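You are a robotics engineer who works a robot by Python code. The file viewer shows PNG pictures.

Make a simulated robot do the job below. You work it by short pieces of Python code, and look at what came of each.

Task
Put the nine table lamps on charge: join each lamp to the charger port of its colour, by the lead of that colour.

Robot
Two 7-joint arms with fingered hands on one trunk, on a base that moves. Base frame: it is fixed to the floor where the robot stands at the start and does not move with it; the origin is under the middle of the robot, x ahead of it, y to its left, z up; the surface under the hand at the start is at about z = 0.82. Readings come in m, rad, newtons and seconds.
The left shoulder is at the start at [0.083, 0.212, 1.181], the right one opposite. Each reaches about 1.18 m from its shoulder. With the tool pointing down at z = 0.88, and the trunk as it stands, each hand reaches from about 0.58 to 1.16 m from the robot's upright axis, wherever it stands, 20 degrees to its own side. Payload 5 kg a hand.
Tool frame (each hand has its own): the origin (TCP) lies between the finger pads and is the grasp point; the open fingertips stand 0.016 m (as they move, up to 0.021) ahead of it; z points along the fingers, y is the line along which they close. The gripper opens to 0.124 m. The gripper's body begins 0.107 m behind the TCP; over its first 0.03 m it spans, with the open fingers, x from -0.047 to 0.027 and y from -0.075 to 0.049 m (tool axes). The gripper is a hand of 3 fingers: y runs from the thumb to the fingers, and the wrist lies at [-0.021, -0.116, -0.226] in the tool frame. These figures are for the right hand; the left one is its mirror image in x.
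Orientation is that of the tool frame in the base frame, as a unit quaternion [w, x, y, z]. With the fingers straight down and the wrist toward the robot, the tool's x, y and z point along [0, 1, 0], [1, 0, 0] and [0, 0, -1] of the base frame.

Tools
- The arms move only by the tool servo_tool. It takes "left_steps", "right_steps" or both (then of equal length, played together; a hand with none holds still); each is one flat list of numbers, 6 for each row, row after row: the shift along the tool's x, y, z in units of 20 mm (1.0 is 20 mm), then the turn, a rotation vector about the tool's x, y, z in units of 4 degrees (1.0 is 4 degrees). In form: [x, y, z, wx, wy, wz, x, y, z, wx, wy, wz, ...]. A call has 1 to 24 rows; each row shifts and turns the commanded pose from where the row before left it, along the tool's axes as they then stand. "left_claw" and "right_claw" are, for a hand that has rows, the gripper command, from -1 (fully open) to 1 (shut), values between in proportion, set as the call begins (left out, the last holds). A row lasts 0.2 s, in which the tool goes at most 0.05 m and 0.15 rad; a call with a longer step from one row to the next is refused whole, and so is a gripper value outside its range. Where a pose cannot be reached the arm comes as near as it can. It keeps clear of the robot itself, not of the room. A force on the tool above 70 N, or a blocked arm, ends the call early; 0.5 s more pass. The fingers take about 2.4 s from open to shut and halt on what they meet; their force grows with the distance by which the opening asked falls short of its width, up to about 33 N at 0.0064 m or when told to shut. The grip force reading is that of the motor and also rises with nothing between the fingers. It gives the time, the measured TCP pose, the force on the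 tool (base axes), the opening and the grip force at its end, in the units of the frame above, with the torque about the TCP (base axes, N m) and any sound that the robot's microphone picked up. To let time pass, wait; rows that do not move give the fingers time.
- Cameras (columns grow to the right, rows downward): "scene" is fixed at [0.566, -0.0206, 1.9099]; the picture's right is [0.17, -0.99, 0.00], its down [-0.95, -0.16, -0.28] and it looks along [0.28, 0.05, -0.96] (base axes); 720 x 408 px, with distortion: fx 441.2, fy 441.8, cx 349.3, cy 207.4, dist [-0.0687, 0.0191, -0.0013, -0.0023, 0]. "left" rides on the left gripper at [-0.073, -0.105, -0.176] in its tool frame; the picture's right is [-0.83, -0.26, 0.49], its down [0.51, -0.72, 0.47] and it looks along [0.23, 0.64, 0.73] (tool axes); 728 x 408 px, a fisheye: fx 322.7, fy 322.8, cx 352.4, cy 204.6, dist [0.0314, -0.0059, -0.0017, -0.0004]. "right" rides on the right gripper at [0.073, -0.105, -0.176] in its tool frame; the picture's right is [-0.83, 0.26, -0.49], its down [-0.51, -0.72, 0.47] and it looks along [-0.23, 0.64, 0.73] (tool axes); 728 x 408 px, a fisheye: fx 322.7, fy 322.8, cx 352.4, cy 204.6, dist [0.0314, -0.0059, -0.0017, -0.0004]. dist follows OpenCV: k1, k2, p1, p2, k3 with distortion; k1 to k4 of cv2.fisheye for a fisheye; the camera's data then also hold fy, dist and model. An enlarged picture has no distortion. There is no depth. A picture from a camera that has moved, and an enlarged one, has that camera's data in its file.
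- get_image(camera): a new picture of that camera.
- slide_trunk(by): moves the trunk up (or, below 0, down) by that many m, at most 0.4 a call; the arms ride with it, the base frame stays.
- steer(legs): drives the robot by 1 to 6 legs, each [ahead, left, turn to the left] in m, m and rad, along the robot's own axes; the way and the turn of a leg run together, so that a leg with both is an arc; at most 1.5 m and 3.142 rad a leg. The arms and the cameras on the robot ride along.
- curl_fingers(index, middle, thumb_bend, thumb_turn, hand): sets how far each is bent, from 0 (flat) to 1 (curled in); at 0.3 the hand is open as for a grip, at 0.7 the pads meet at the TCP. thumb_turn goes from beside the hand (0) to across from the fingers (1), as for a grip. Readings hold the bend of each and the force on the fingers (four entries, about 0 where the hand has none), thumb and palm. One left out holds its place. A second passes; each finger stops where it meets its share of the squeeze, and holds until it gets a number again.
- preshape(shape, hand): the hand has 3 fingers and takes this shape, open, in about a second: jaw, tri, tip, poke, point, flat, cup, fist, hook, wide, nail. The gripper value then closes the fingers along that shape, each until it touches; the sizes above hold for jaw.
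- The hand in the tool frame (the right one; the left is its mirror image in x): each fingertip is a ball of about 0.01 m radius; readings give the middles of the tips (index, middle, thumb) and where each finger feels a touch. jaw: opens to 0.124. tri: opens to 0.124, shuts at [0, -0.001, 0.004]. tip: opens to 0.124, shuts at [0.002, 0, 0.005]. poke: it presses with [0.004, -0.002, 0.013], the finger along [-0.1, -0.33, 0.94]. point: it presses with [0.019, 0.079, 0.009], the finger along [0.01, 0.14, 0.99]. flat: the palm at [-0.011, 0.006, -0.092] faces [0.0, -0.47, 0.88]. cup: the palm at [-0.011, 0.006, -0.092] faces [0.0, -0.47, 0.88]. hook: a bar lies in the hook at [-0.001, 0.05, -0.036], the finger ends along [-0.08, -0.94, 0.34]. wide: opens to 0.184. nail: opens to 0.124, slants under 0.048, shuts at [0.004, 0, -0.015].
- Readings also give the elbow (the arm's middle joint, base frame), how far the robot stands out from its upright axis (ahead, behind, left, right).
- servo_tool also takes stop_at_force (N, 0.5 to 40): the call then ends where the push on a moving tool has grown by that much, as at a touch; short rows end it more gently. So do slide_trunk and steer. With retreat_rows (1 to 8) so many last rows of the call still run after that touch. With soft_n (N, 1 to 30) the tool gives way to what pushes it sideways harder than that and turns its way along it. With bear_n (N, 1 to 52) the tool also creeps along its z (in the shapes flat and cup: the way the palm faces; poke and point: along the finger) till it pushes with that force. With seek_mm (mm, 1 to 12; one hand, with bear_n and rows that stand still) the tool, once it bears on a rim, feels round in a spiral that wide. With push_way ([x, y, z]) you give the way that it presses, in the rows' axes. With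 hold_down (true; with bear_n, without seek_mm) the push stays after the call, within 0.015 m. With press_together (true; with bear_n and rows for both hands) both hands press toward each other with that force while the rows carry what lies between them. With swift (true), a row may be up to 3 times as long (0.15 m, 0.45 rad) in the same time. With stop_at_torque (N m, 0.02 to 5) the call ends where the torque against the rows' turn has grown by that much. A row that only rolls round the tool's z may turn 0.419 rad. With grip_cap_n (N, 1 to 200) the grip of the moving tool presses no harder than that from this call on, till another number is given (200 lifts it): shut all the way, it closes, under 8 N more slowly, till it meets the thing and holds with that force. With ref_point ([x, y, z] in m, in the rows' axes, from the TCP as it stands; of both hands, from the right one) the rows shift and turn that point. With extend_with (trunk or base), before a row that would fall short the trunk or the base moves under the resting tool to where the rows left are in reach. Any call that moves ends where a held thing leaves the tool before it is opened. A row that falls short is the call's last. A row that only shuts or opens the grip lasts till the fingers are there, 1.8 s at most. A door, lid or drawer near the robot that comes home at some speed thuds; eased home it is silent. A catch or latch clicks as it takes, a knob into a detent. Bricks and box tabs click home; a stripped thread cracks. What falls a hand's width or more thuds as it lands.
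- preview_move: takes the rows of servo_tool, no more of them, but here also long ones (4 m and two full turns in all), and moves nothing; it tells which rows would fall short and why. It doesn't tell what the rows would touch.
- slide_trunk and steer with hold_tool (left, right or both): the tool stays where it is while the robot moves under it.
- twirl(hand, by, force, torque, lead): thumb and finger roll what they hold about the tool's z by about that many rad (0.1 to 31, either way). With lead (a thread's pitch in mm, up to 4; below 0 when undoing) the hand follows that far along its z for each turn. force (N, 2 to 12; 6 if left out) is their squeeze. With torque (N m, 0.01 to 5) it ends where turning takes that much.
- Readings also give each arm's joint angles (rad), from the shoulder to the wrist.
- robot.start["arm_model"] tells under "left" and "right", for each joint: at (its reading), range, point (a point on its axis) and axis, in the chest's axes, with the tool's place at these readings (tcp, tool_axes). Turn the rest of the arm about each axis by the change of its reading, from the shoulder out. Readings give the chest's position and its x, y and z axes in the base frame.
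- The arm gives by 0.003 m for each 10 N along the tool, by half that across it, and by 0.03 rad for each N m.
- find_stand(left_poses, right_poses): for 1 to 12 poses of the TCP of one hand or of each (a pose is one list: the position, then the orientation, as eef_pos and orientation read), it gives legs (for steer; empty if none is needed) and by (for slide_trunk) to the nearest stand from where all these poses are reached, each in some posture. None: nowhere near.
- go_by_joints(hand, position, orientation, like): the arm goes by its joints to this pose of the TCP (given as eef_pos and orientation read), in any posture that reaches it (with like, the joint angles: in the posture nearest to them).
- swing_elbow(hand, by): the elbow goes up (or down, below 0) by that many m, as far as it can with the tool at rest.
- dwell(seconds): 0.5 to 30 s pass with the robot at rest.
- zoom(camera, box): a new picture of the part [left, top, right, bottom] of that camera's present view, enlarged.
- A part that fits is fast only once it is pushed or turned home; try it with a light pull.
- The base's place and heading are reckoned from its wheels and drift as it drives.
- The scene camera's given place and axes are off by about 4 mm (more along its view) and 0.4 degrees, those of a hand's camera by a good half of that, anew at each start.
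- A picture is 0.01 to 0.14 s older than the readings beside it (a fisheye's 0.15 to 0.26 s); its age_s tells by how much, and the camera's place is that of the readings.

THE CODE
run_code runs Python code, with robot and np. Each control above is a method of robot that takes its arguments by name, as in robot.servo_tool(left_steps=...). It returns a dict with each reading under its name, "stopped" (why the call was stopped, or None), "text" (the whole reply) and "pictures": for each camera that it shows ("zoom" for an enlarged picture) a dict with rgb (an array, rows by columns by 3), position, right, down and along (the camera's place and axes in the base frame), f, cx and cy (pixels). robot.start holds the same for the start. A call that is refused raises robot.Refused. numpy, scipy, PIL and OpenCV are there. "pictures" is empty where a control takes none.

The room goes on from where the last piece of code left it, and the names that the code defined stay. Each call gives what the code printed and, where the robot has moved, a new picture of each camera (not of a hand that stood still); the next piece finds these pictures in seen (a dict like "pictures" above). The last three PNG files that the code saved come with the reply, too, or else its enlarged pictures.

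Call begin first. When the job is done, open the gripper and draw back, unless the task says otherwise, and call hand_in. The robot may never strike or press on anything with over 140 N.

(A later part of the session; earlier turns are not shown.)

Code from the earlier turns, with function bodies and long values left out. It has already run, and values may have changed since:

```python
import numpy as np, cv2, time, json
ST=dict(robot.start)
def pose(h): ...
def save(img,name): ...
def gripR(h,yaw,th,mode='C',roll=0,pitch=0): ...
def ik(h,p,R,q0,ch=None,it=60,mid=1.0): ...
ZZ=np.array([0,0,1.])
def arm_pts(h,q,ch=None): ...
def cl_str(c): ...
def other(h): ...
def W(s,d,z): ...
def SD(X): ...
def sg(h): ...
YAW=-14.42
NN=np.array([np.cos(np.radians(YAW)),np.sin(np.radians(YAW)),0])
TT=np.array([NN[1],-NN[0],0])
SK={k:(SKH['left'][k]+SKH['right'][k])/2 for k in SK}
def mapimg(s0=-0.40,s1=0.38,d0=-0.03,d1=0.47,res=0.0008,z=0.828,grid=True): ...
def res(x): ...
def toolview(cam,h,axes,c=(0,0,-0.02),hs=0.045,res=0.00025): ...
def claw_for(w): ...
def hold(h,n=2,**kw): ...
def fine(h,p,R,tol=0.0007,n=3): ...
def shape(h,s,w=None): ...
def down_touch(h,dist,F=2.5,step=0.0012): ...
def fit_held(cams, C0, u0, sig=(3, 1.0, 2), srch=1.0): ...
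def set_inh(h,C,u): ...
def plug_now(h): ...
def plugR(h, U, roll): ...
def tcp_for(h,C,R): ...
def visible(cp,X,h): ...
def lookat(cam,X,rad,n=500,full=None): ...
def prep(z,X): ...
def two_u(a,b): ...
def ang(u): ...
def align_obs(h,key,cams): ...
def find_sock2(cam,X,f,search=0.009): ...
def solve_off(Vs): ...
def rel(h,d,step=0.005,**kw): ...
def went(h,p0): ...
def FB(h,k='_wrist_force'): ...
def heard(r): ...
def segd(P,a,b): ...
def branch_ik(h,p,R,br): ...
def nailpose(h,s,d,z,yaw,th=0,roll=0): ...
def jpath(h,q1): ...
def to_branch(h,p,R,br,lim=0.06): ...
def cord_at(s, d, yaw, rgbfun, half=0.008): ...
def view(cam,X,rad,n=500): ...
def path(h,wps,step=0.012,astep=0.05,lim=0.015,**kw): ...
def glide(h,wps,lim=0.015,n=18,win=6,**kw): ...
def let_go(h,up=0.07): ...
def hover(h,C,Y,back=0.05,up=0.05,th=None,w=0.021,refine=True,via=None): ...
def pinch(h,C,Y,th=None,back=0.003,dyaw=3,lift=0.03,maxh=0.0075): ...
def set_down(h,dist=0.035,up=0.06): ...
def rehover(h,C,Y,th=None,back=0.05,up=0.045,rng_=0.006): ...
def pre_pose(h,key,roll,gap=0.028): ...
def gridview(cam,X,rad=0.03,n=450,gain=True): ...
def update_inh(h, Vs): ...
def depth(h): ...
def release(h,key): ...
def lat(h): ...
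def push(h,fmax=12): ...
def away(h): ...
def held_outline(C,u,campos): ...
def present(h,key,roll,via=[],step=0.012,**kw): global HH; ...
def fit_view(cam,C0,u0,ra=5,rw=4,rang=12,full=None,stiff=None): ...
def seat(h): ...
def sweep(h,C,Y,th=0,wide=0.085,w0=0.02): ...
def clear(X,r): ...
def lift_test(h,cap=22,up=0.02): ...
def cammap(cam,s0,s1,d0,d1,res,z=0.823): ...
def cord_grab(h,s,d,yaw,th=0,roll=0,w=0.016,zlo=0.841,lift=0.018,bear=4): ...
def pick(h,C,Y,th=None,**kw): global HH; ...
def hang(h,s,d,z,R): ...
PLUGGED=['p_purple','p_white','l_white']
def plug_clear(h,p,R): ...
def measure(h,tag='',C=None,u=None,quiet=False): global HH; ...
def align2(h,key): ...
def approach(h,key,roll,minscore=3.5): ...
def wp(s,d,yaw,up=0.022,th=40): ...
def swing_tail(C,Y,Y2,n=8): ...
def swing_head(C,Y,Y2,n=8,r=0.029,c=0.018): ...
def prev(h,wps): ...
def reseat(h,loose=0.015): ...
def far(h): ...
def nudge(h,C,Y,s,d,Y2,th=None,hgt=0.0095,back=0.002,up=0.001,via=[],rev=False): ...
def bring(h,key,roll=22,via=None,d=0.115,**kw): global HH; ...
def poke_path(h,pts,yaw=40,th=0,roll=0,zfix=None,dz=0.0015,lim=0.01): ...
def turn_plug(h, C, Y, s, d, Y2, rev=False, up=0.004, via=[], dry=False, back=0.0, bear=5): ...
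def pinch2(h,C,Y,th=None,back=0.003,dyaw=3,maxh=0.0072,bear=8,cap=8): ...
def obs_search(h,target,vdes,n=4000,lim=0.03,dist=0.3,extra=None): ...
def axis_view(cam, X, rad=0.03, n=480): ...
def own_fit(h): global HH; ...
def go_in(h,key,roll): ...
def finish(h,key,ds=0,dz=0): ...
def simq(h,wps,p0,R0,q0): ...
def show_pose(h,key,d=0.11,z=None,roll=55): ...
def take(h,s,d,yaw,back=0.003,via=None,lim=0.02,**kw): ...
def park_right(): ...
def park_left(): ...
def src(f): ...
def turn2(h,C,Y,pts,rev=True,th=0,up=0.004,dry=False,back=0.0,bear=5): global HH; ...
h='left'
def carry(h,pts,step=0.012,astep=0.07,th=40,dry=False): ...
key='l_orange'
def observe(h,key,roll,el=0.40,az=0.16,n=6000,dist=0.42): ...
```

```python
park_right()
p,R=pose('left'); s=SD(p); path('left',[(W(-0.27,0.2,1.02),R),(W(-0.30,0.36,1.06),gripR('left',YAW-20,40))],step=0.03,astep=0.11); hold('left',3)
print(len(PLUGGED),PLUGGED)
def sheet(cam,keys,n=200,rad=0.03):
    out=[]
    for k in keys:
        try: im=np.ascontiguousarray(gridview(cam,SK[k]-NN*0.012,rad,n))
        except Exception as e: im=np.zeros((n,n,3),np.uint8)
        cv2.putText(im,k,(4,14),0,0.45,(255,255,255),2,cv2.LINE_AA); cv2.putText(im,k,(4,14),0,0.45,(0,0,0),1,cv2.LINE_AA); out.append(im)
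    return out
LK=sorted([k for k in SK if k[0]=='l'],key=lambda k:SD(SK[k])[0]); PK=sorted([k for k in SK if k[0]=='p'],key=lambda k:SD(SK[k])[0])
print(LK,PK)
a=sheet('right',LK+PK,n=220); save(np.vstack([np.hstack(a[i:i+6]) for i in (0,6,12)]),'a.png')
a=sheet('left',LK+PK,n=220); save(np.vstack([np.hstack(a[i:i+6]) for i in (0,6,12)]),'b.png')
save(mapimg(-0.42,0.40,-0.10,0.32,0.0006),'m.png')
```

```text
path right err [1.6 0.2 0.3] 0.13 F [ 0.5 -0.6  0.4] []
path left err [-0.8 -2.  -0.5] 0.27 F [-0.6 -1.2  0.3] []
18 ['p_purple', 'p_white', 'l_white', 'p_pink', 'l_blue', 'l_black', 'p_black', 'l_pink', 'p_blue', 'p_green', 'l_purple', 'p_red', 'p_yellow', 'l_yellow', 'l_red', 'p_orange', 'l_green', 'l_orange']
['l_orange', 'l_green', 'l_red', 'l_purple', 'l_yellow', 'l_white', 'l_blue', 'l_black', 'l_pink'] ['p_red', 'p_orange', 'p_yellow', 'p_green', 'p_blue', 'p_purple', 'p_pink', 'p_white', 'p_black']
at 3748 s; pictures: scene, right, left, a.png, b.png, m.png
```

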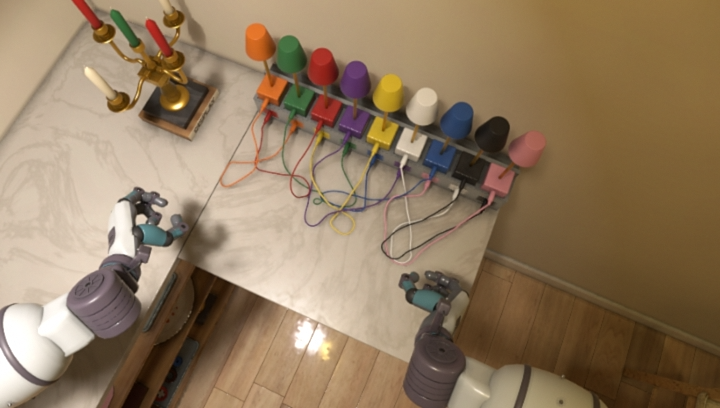

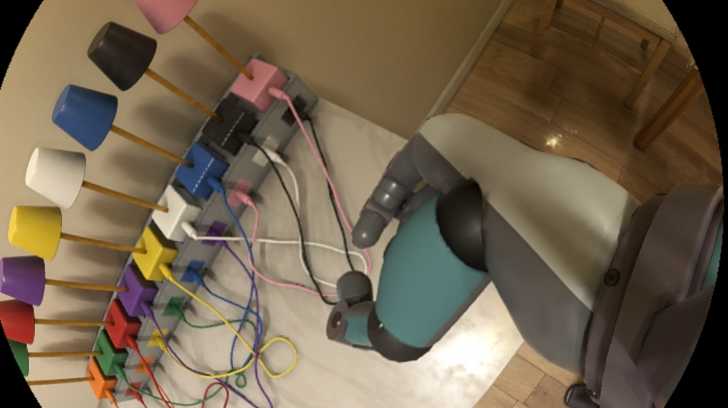

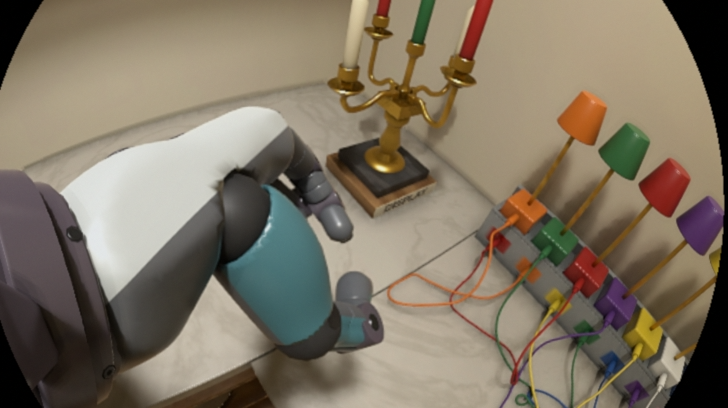

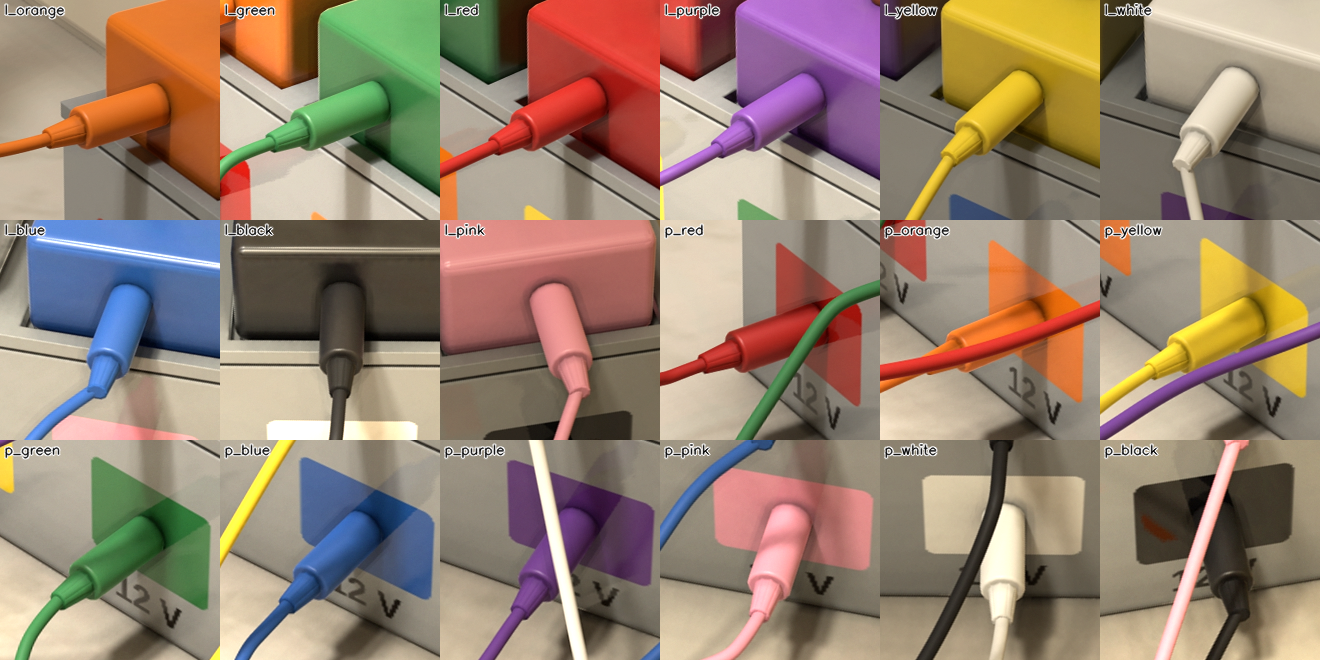

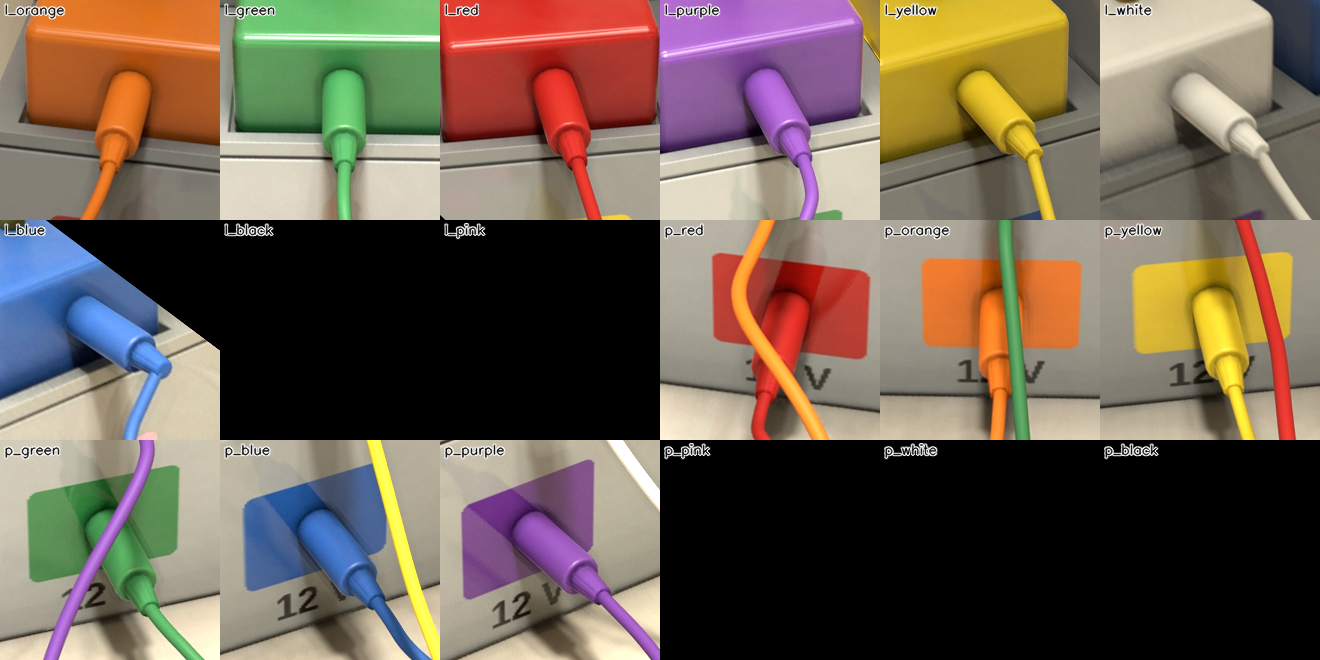

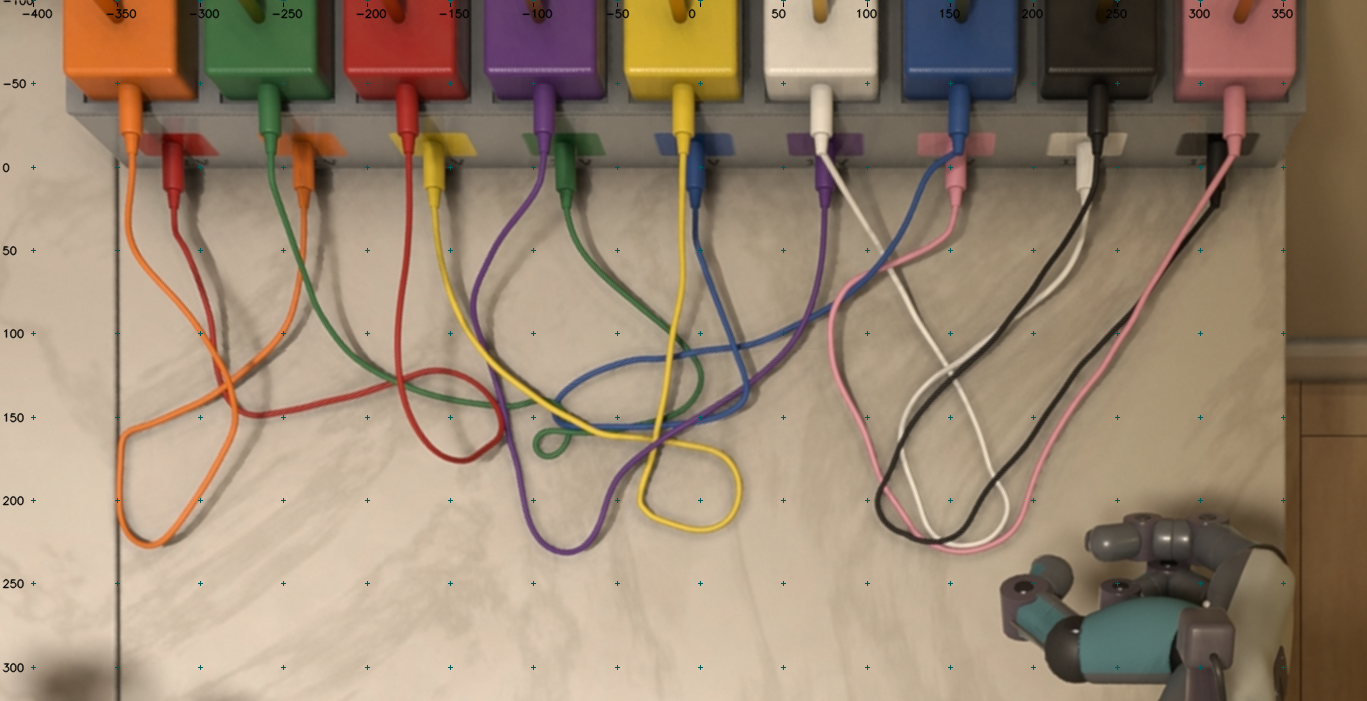

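```python
away('right')
path('left',[(W(-0.45,0.62,1.10),gripR('left',YAW-20,40))],step=0.035,astep=0.12); hold('left',2)
for hh in ('left','right'):
    robot.preshape(shape='jaw',hand=hh)
r=robot.servo_tool(left_steps=[0]*6*8,right_steps=[0]*6*8,left_claw=-1,right_claw=-1)
r=robot.dwell(seconds=5); print(r['text'][:1500])
now=robot.get_image(camera='scene')['pictures']['scene']['rgb']; st=robot.start['pictures']['scene']['rgb']
save(cv2.resize(np.vstack([st,now]),None,fx=1.5,fy=1.5),'a.png')
save(mapimg(-0.42,0.40,-0.10,0.32,0.0006),'m.png')
```

```text
path right err [-0.   0.4  1.2] 0.23 F [0.2 0.6 0.5] []
path left err [-1.1  0.6  0. ] 0.25 F [ 0.6  0.1 -0.3] []
t: 3762.5
left_eef_pos: [0.5284, 0.5738, 1.1]
left_orientation: [0.327, 0.279, 0.897, -0.103]
left_wrist_force: [0.3, 0.5, 0.2]
left_mean force: [-0.1, 0.02, 0.15]
left_wrist_torque: [-0.01, 0.02, 0.02]
left_opening: 0.1165
left_finger_force: 0.0
left_shape: jaw
left_bend: [0.3, 0.3, 0.34, 0.97]
left_finger forces: [0.0, 0.1, 0.0, 0.0, 0.0, 0.1]
left_fingertips: [[-0.0094, 0.0715, 0.0043], [0.0166, 0.0721, 0.005], [0.0003, -0.0723, 0.0022]]
left_joint angles: [2.553, 2.023, -1.667, 2.3, -1.99, 1.138, -1.614]
left_elbow: [-0.0759, 0.6579, 1.1043]
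right_eef_pos: [0.6073, -0.4073, 1.0307]
right_orientation: [-0.287, 0.898, 0.022, 0.332]
right_wrist_force: [-0.3, -0.8, -0.2]
right_mean force: [-0.06, -0.08, -0.1]
right_wrist_torque: [0.01, 0.01, 0.0]
right_opening: 0.1172
right_finger_force: 0.1
right_shape: jaw
right_bend: [0.31, 0.3, 0.33, 0.97]
right_finger forces: [0.0, 0.1, 0.0, 0.0, 0.1, 0.1]
right_fingertips: [[0.0073, 0.0712, 0.0033], [-0.015, 0.0713, 0.0042], [-0.0003, -0.0718, 0.0014]]
right_joint angles: [2.59, 1.662, -1.943, 2.375, -2.03, 1.246, -0.611]
right_elbow: [0.0788, -0.6917, 1.1685]
trunk travel left (down, up): [-0.379, 0.184]
robot x, y, heading: [-0.0021, 0.0033, 0.002]
stands out: [0.646, 0.277, 0.734, 0.774]
chest position: [0.0653, 0.0007, 1.1954]
chest axes: [[0.857, 0.0, -0.5154], [0.0, 1.0, 0.0], [0.5154, 0.0, 0.857]]
at 3765 s; pictures: scene, right, left, a.png, m.png
```

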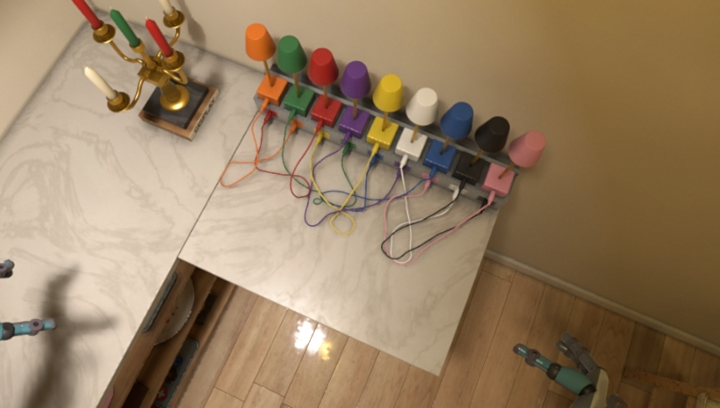

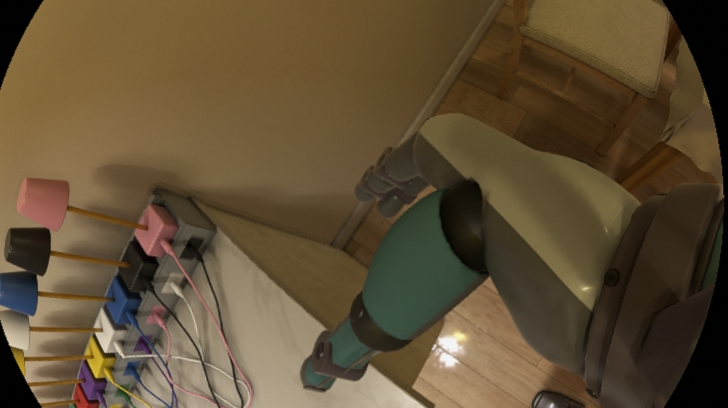

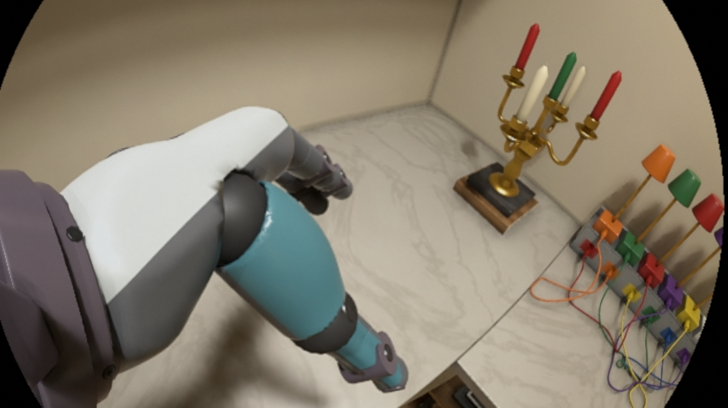

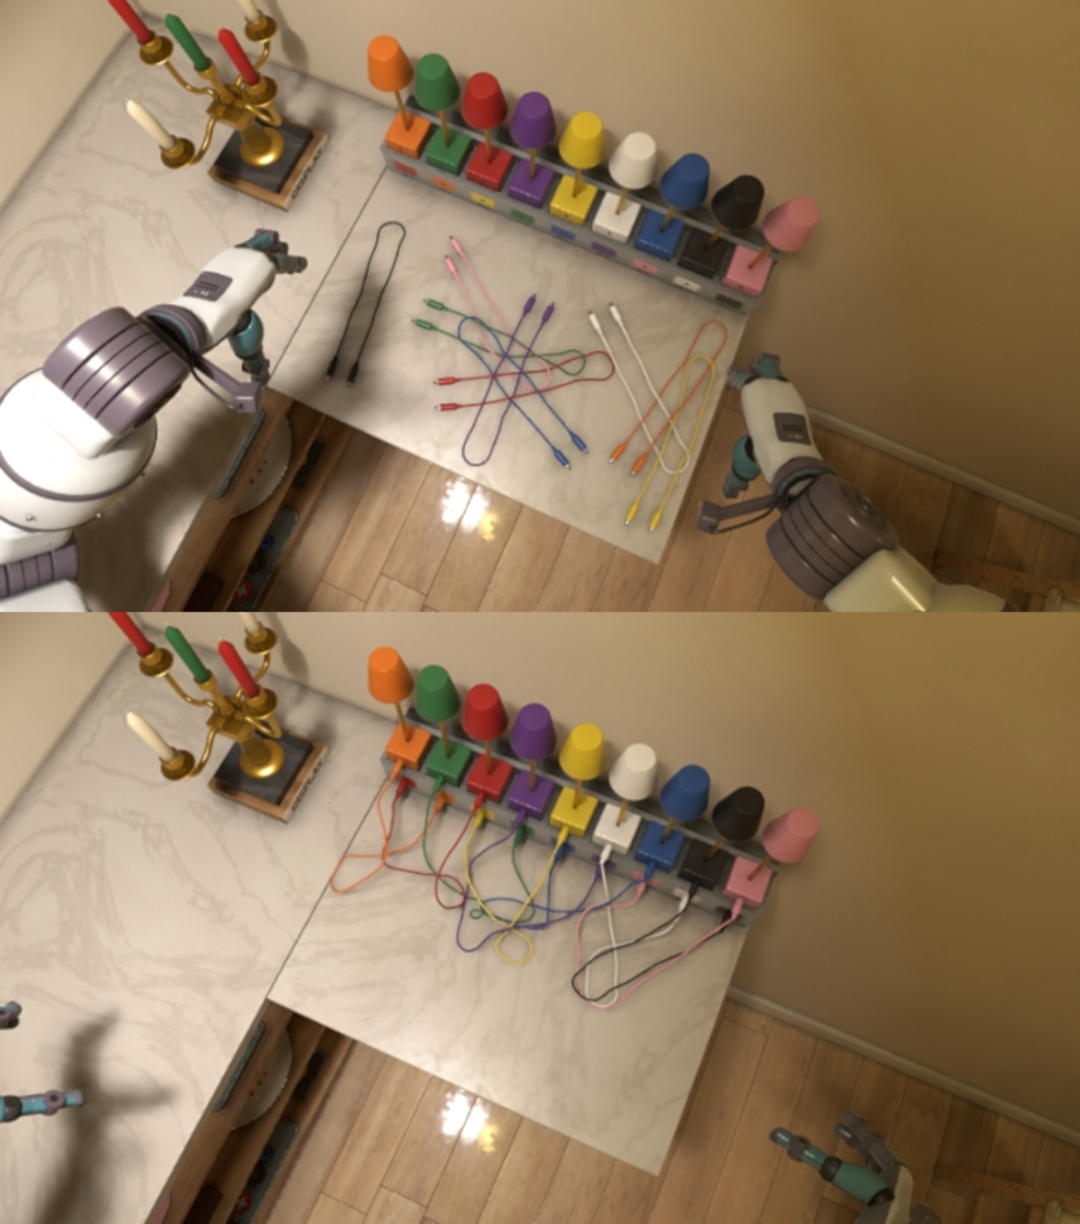

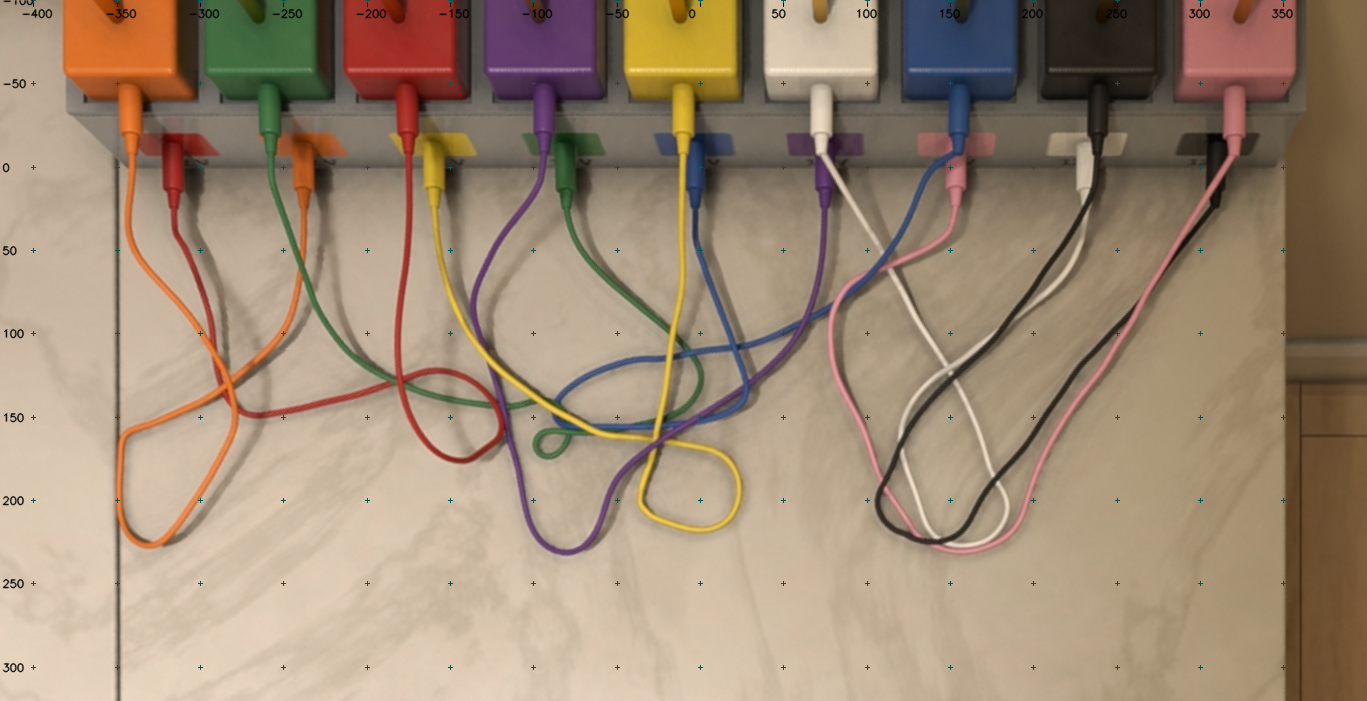

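Request:
hand_in()

```text
Handed in.
```

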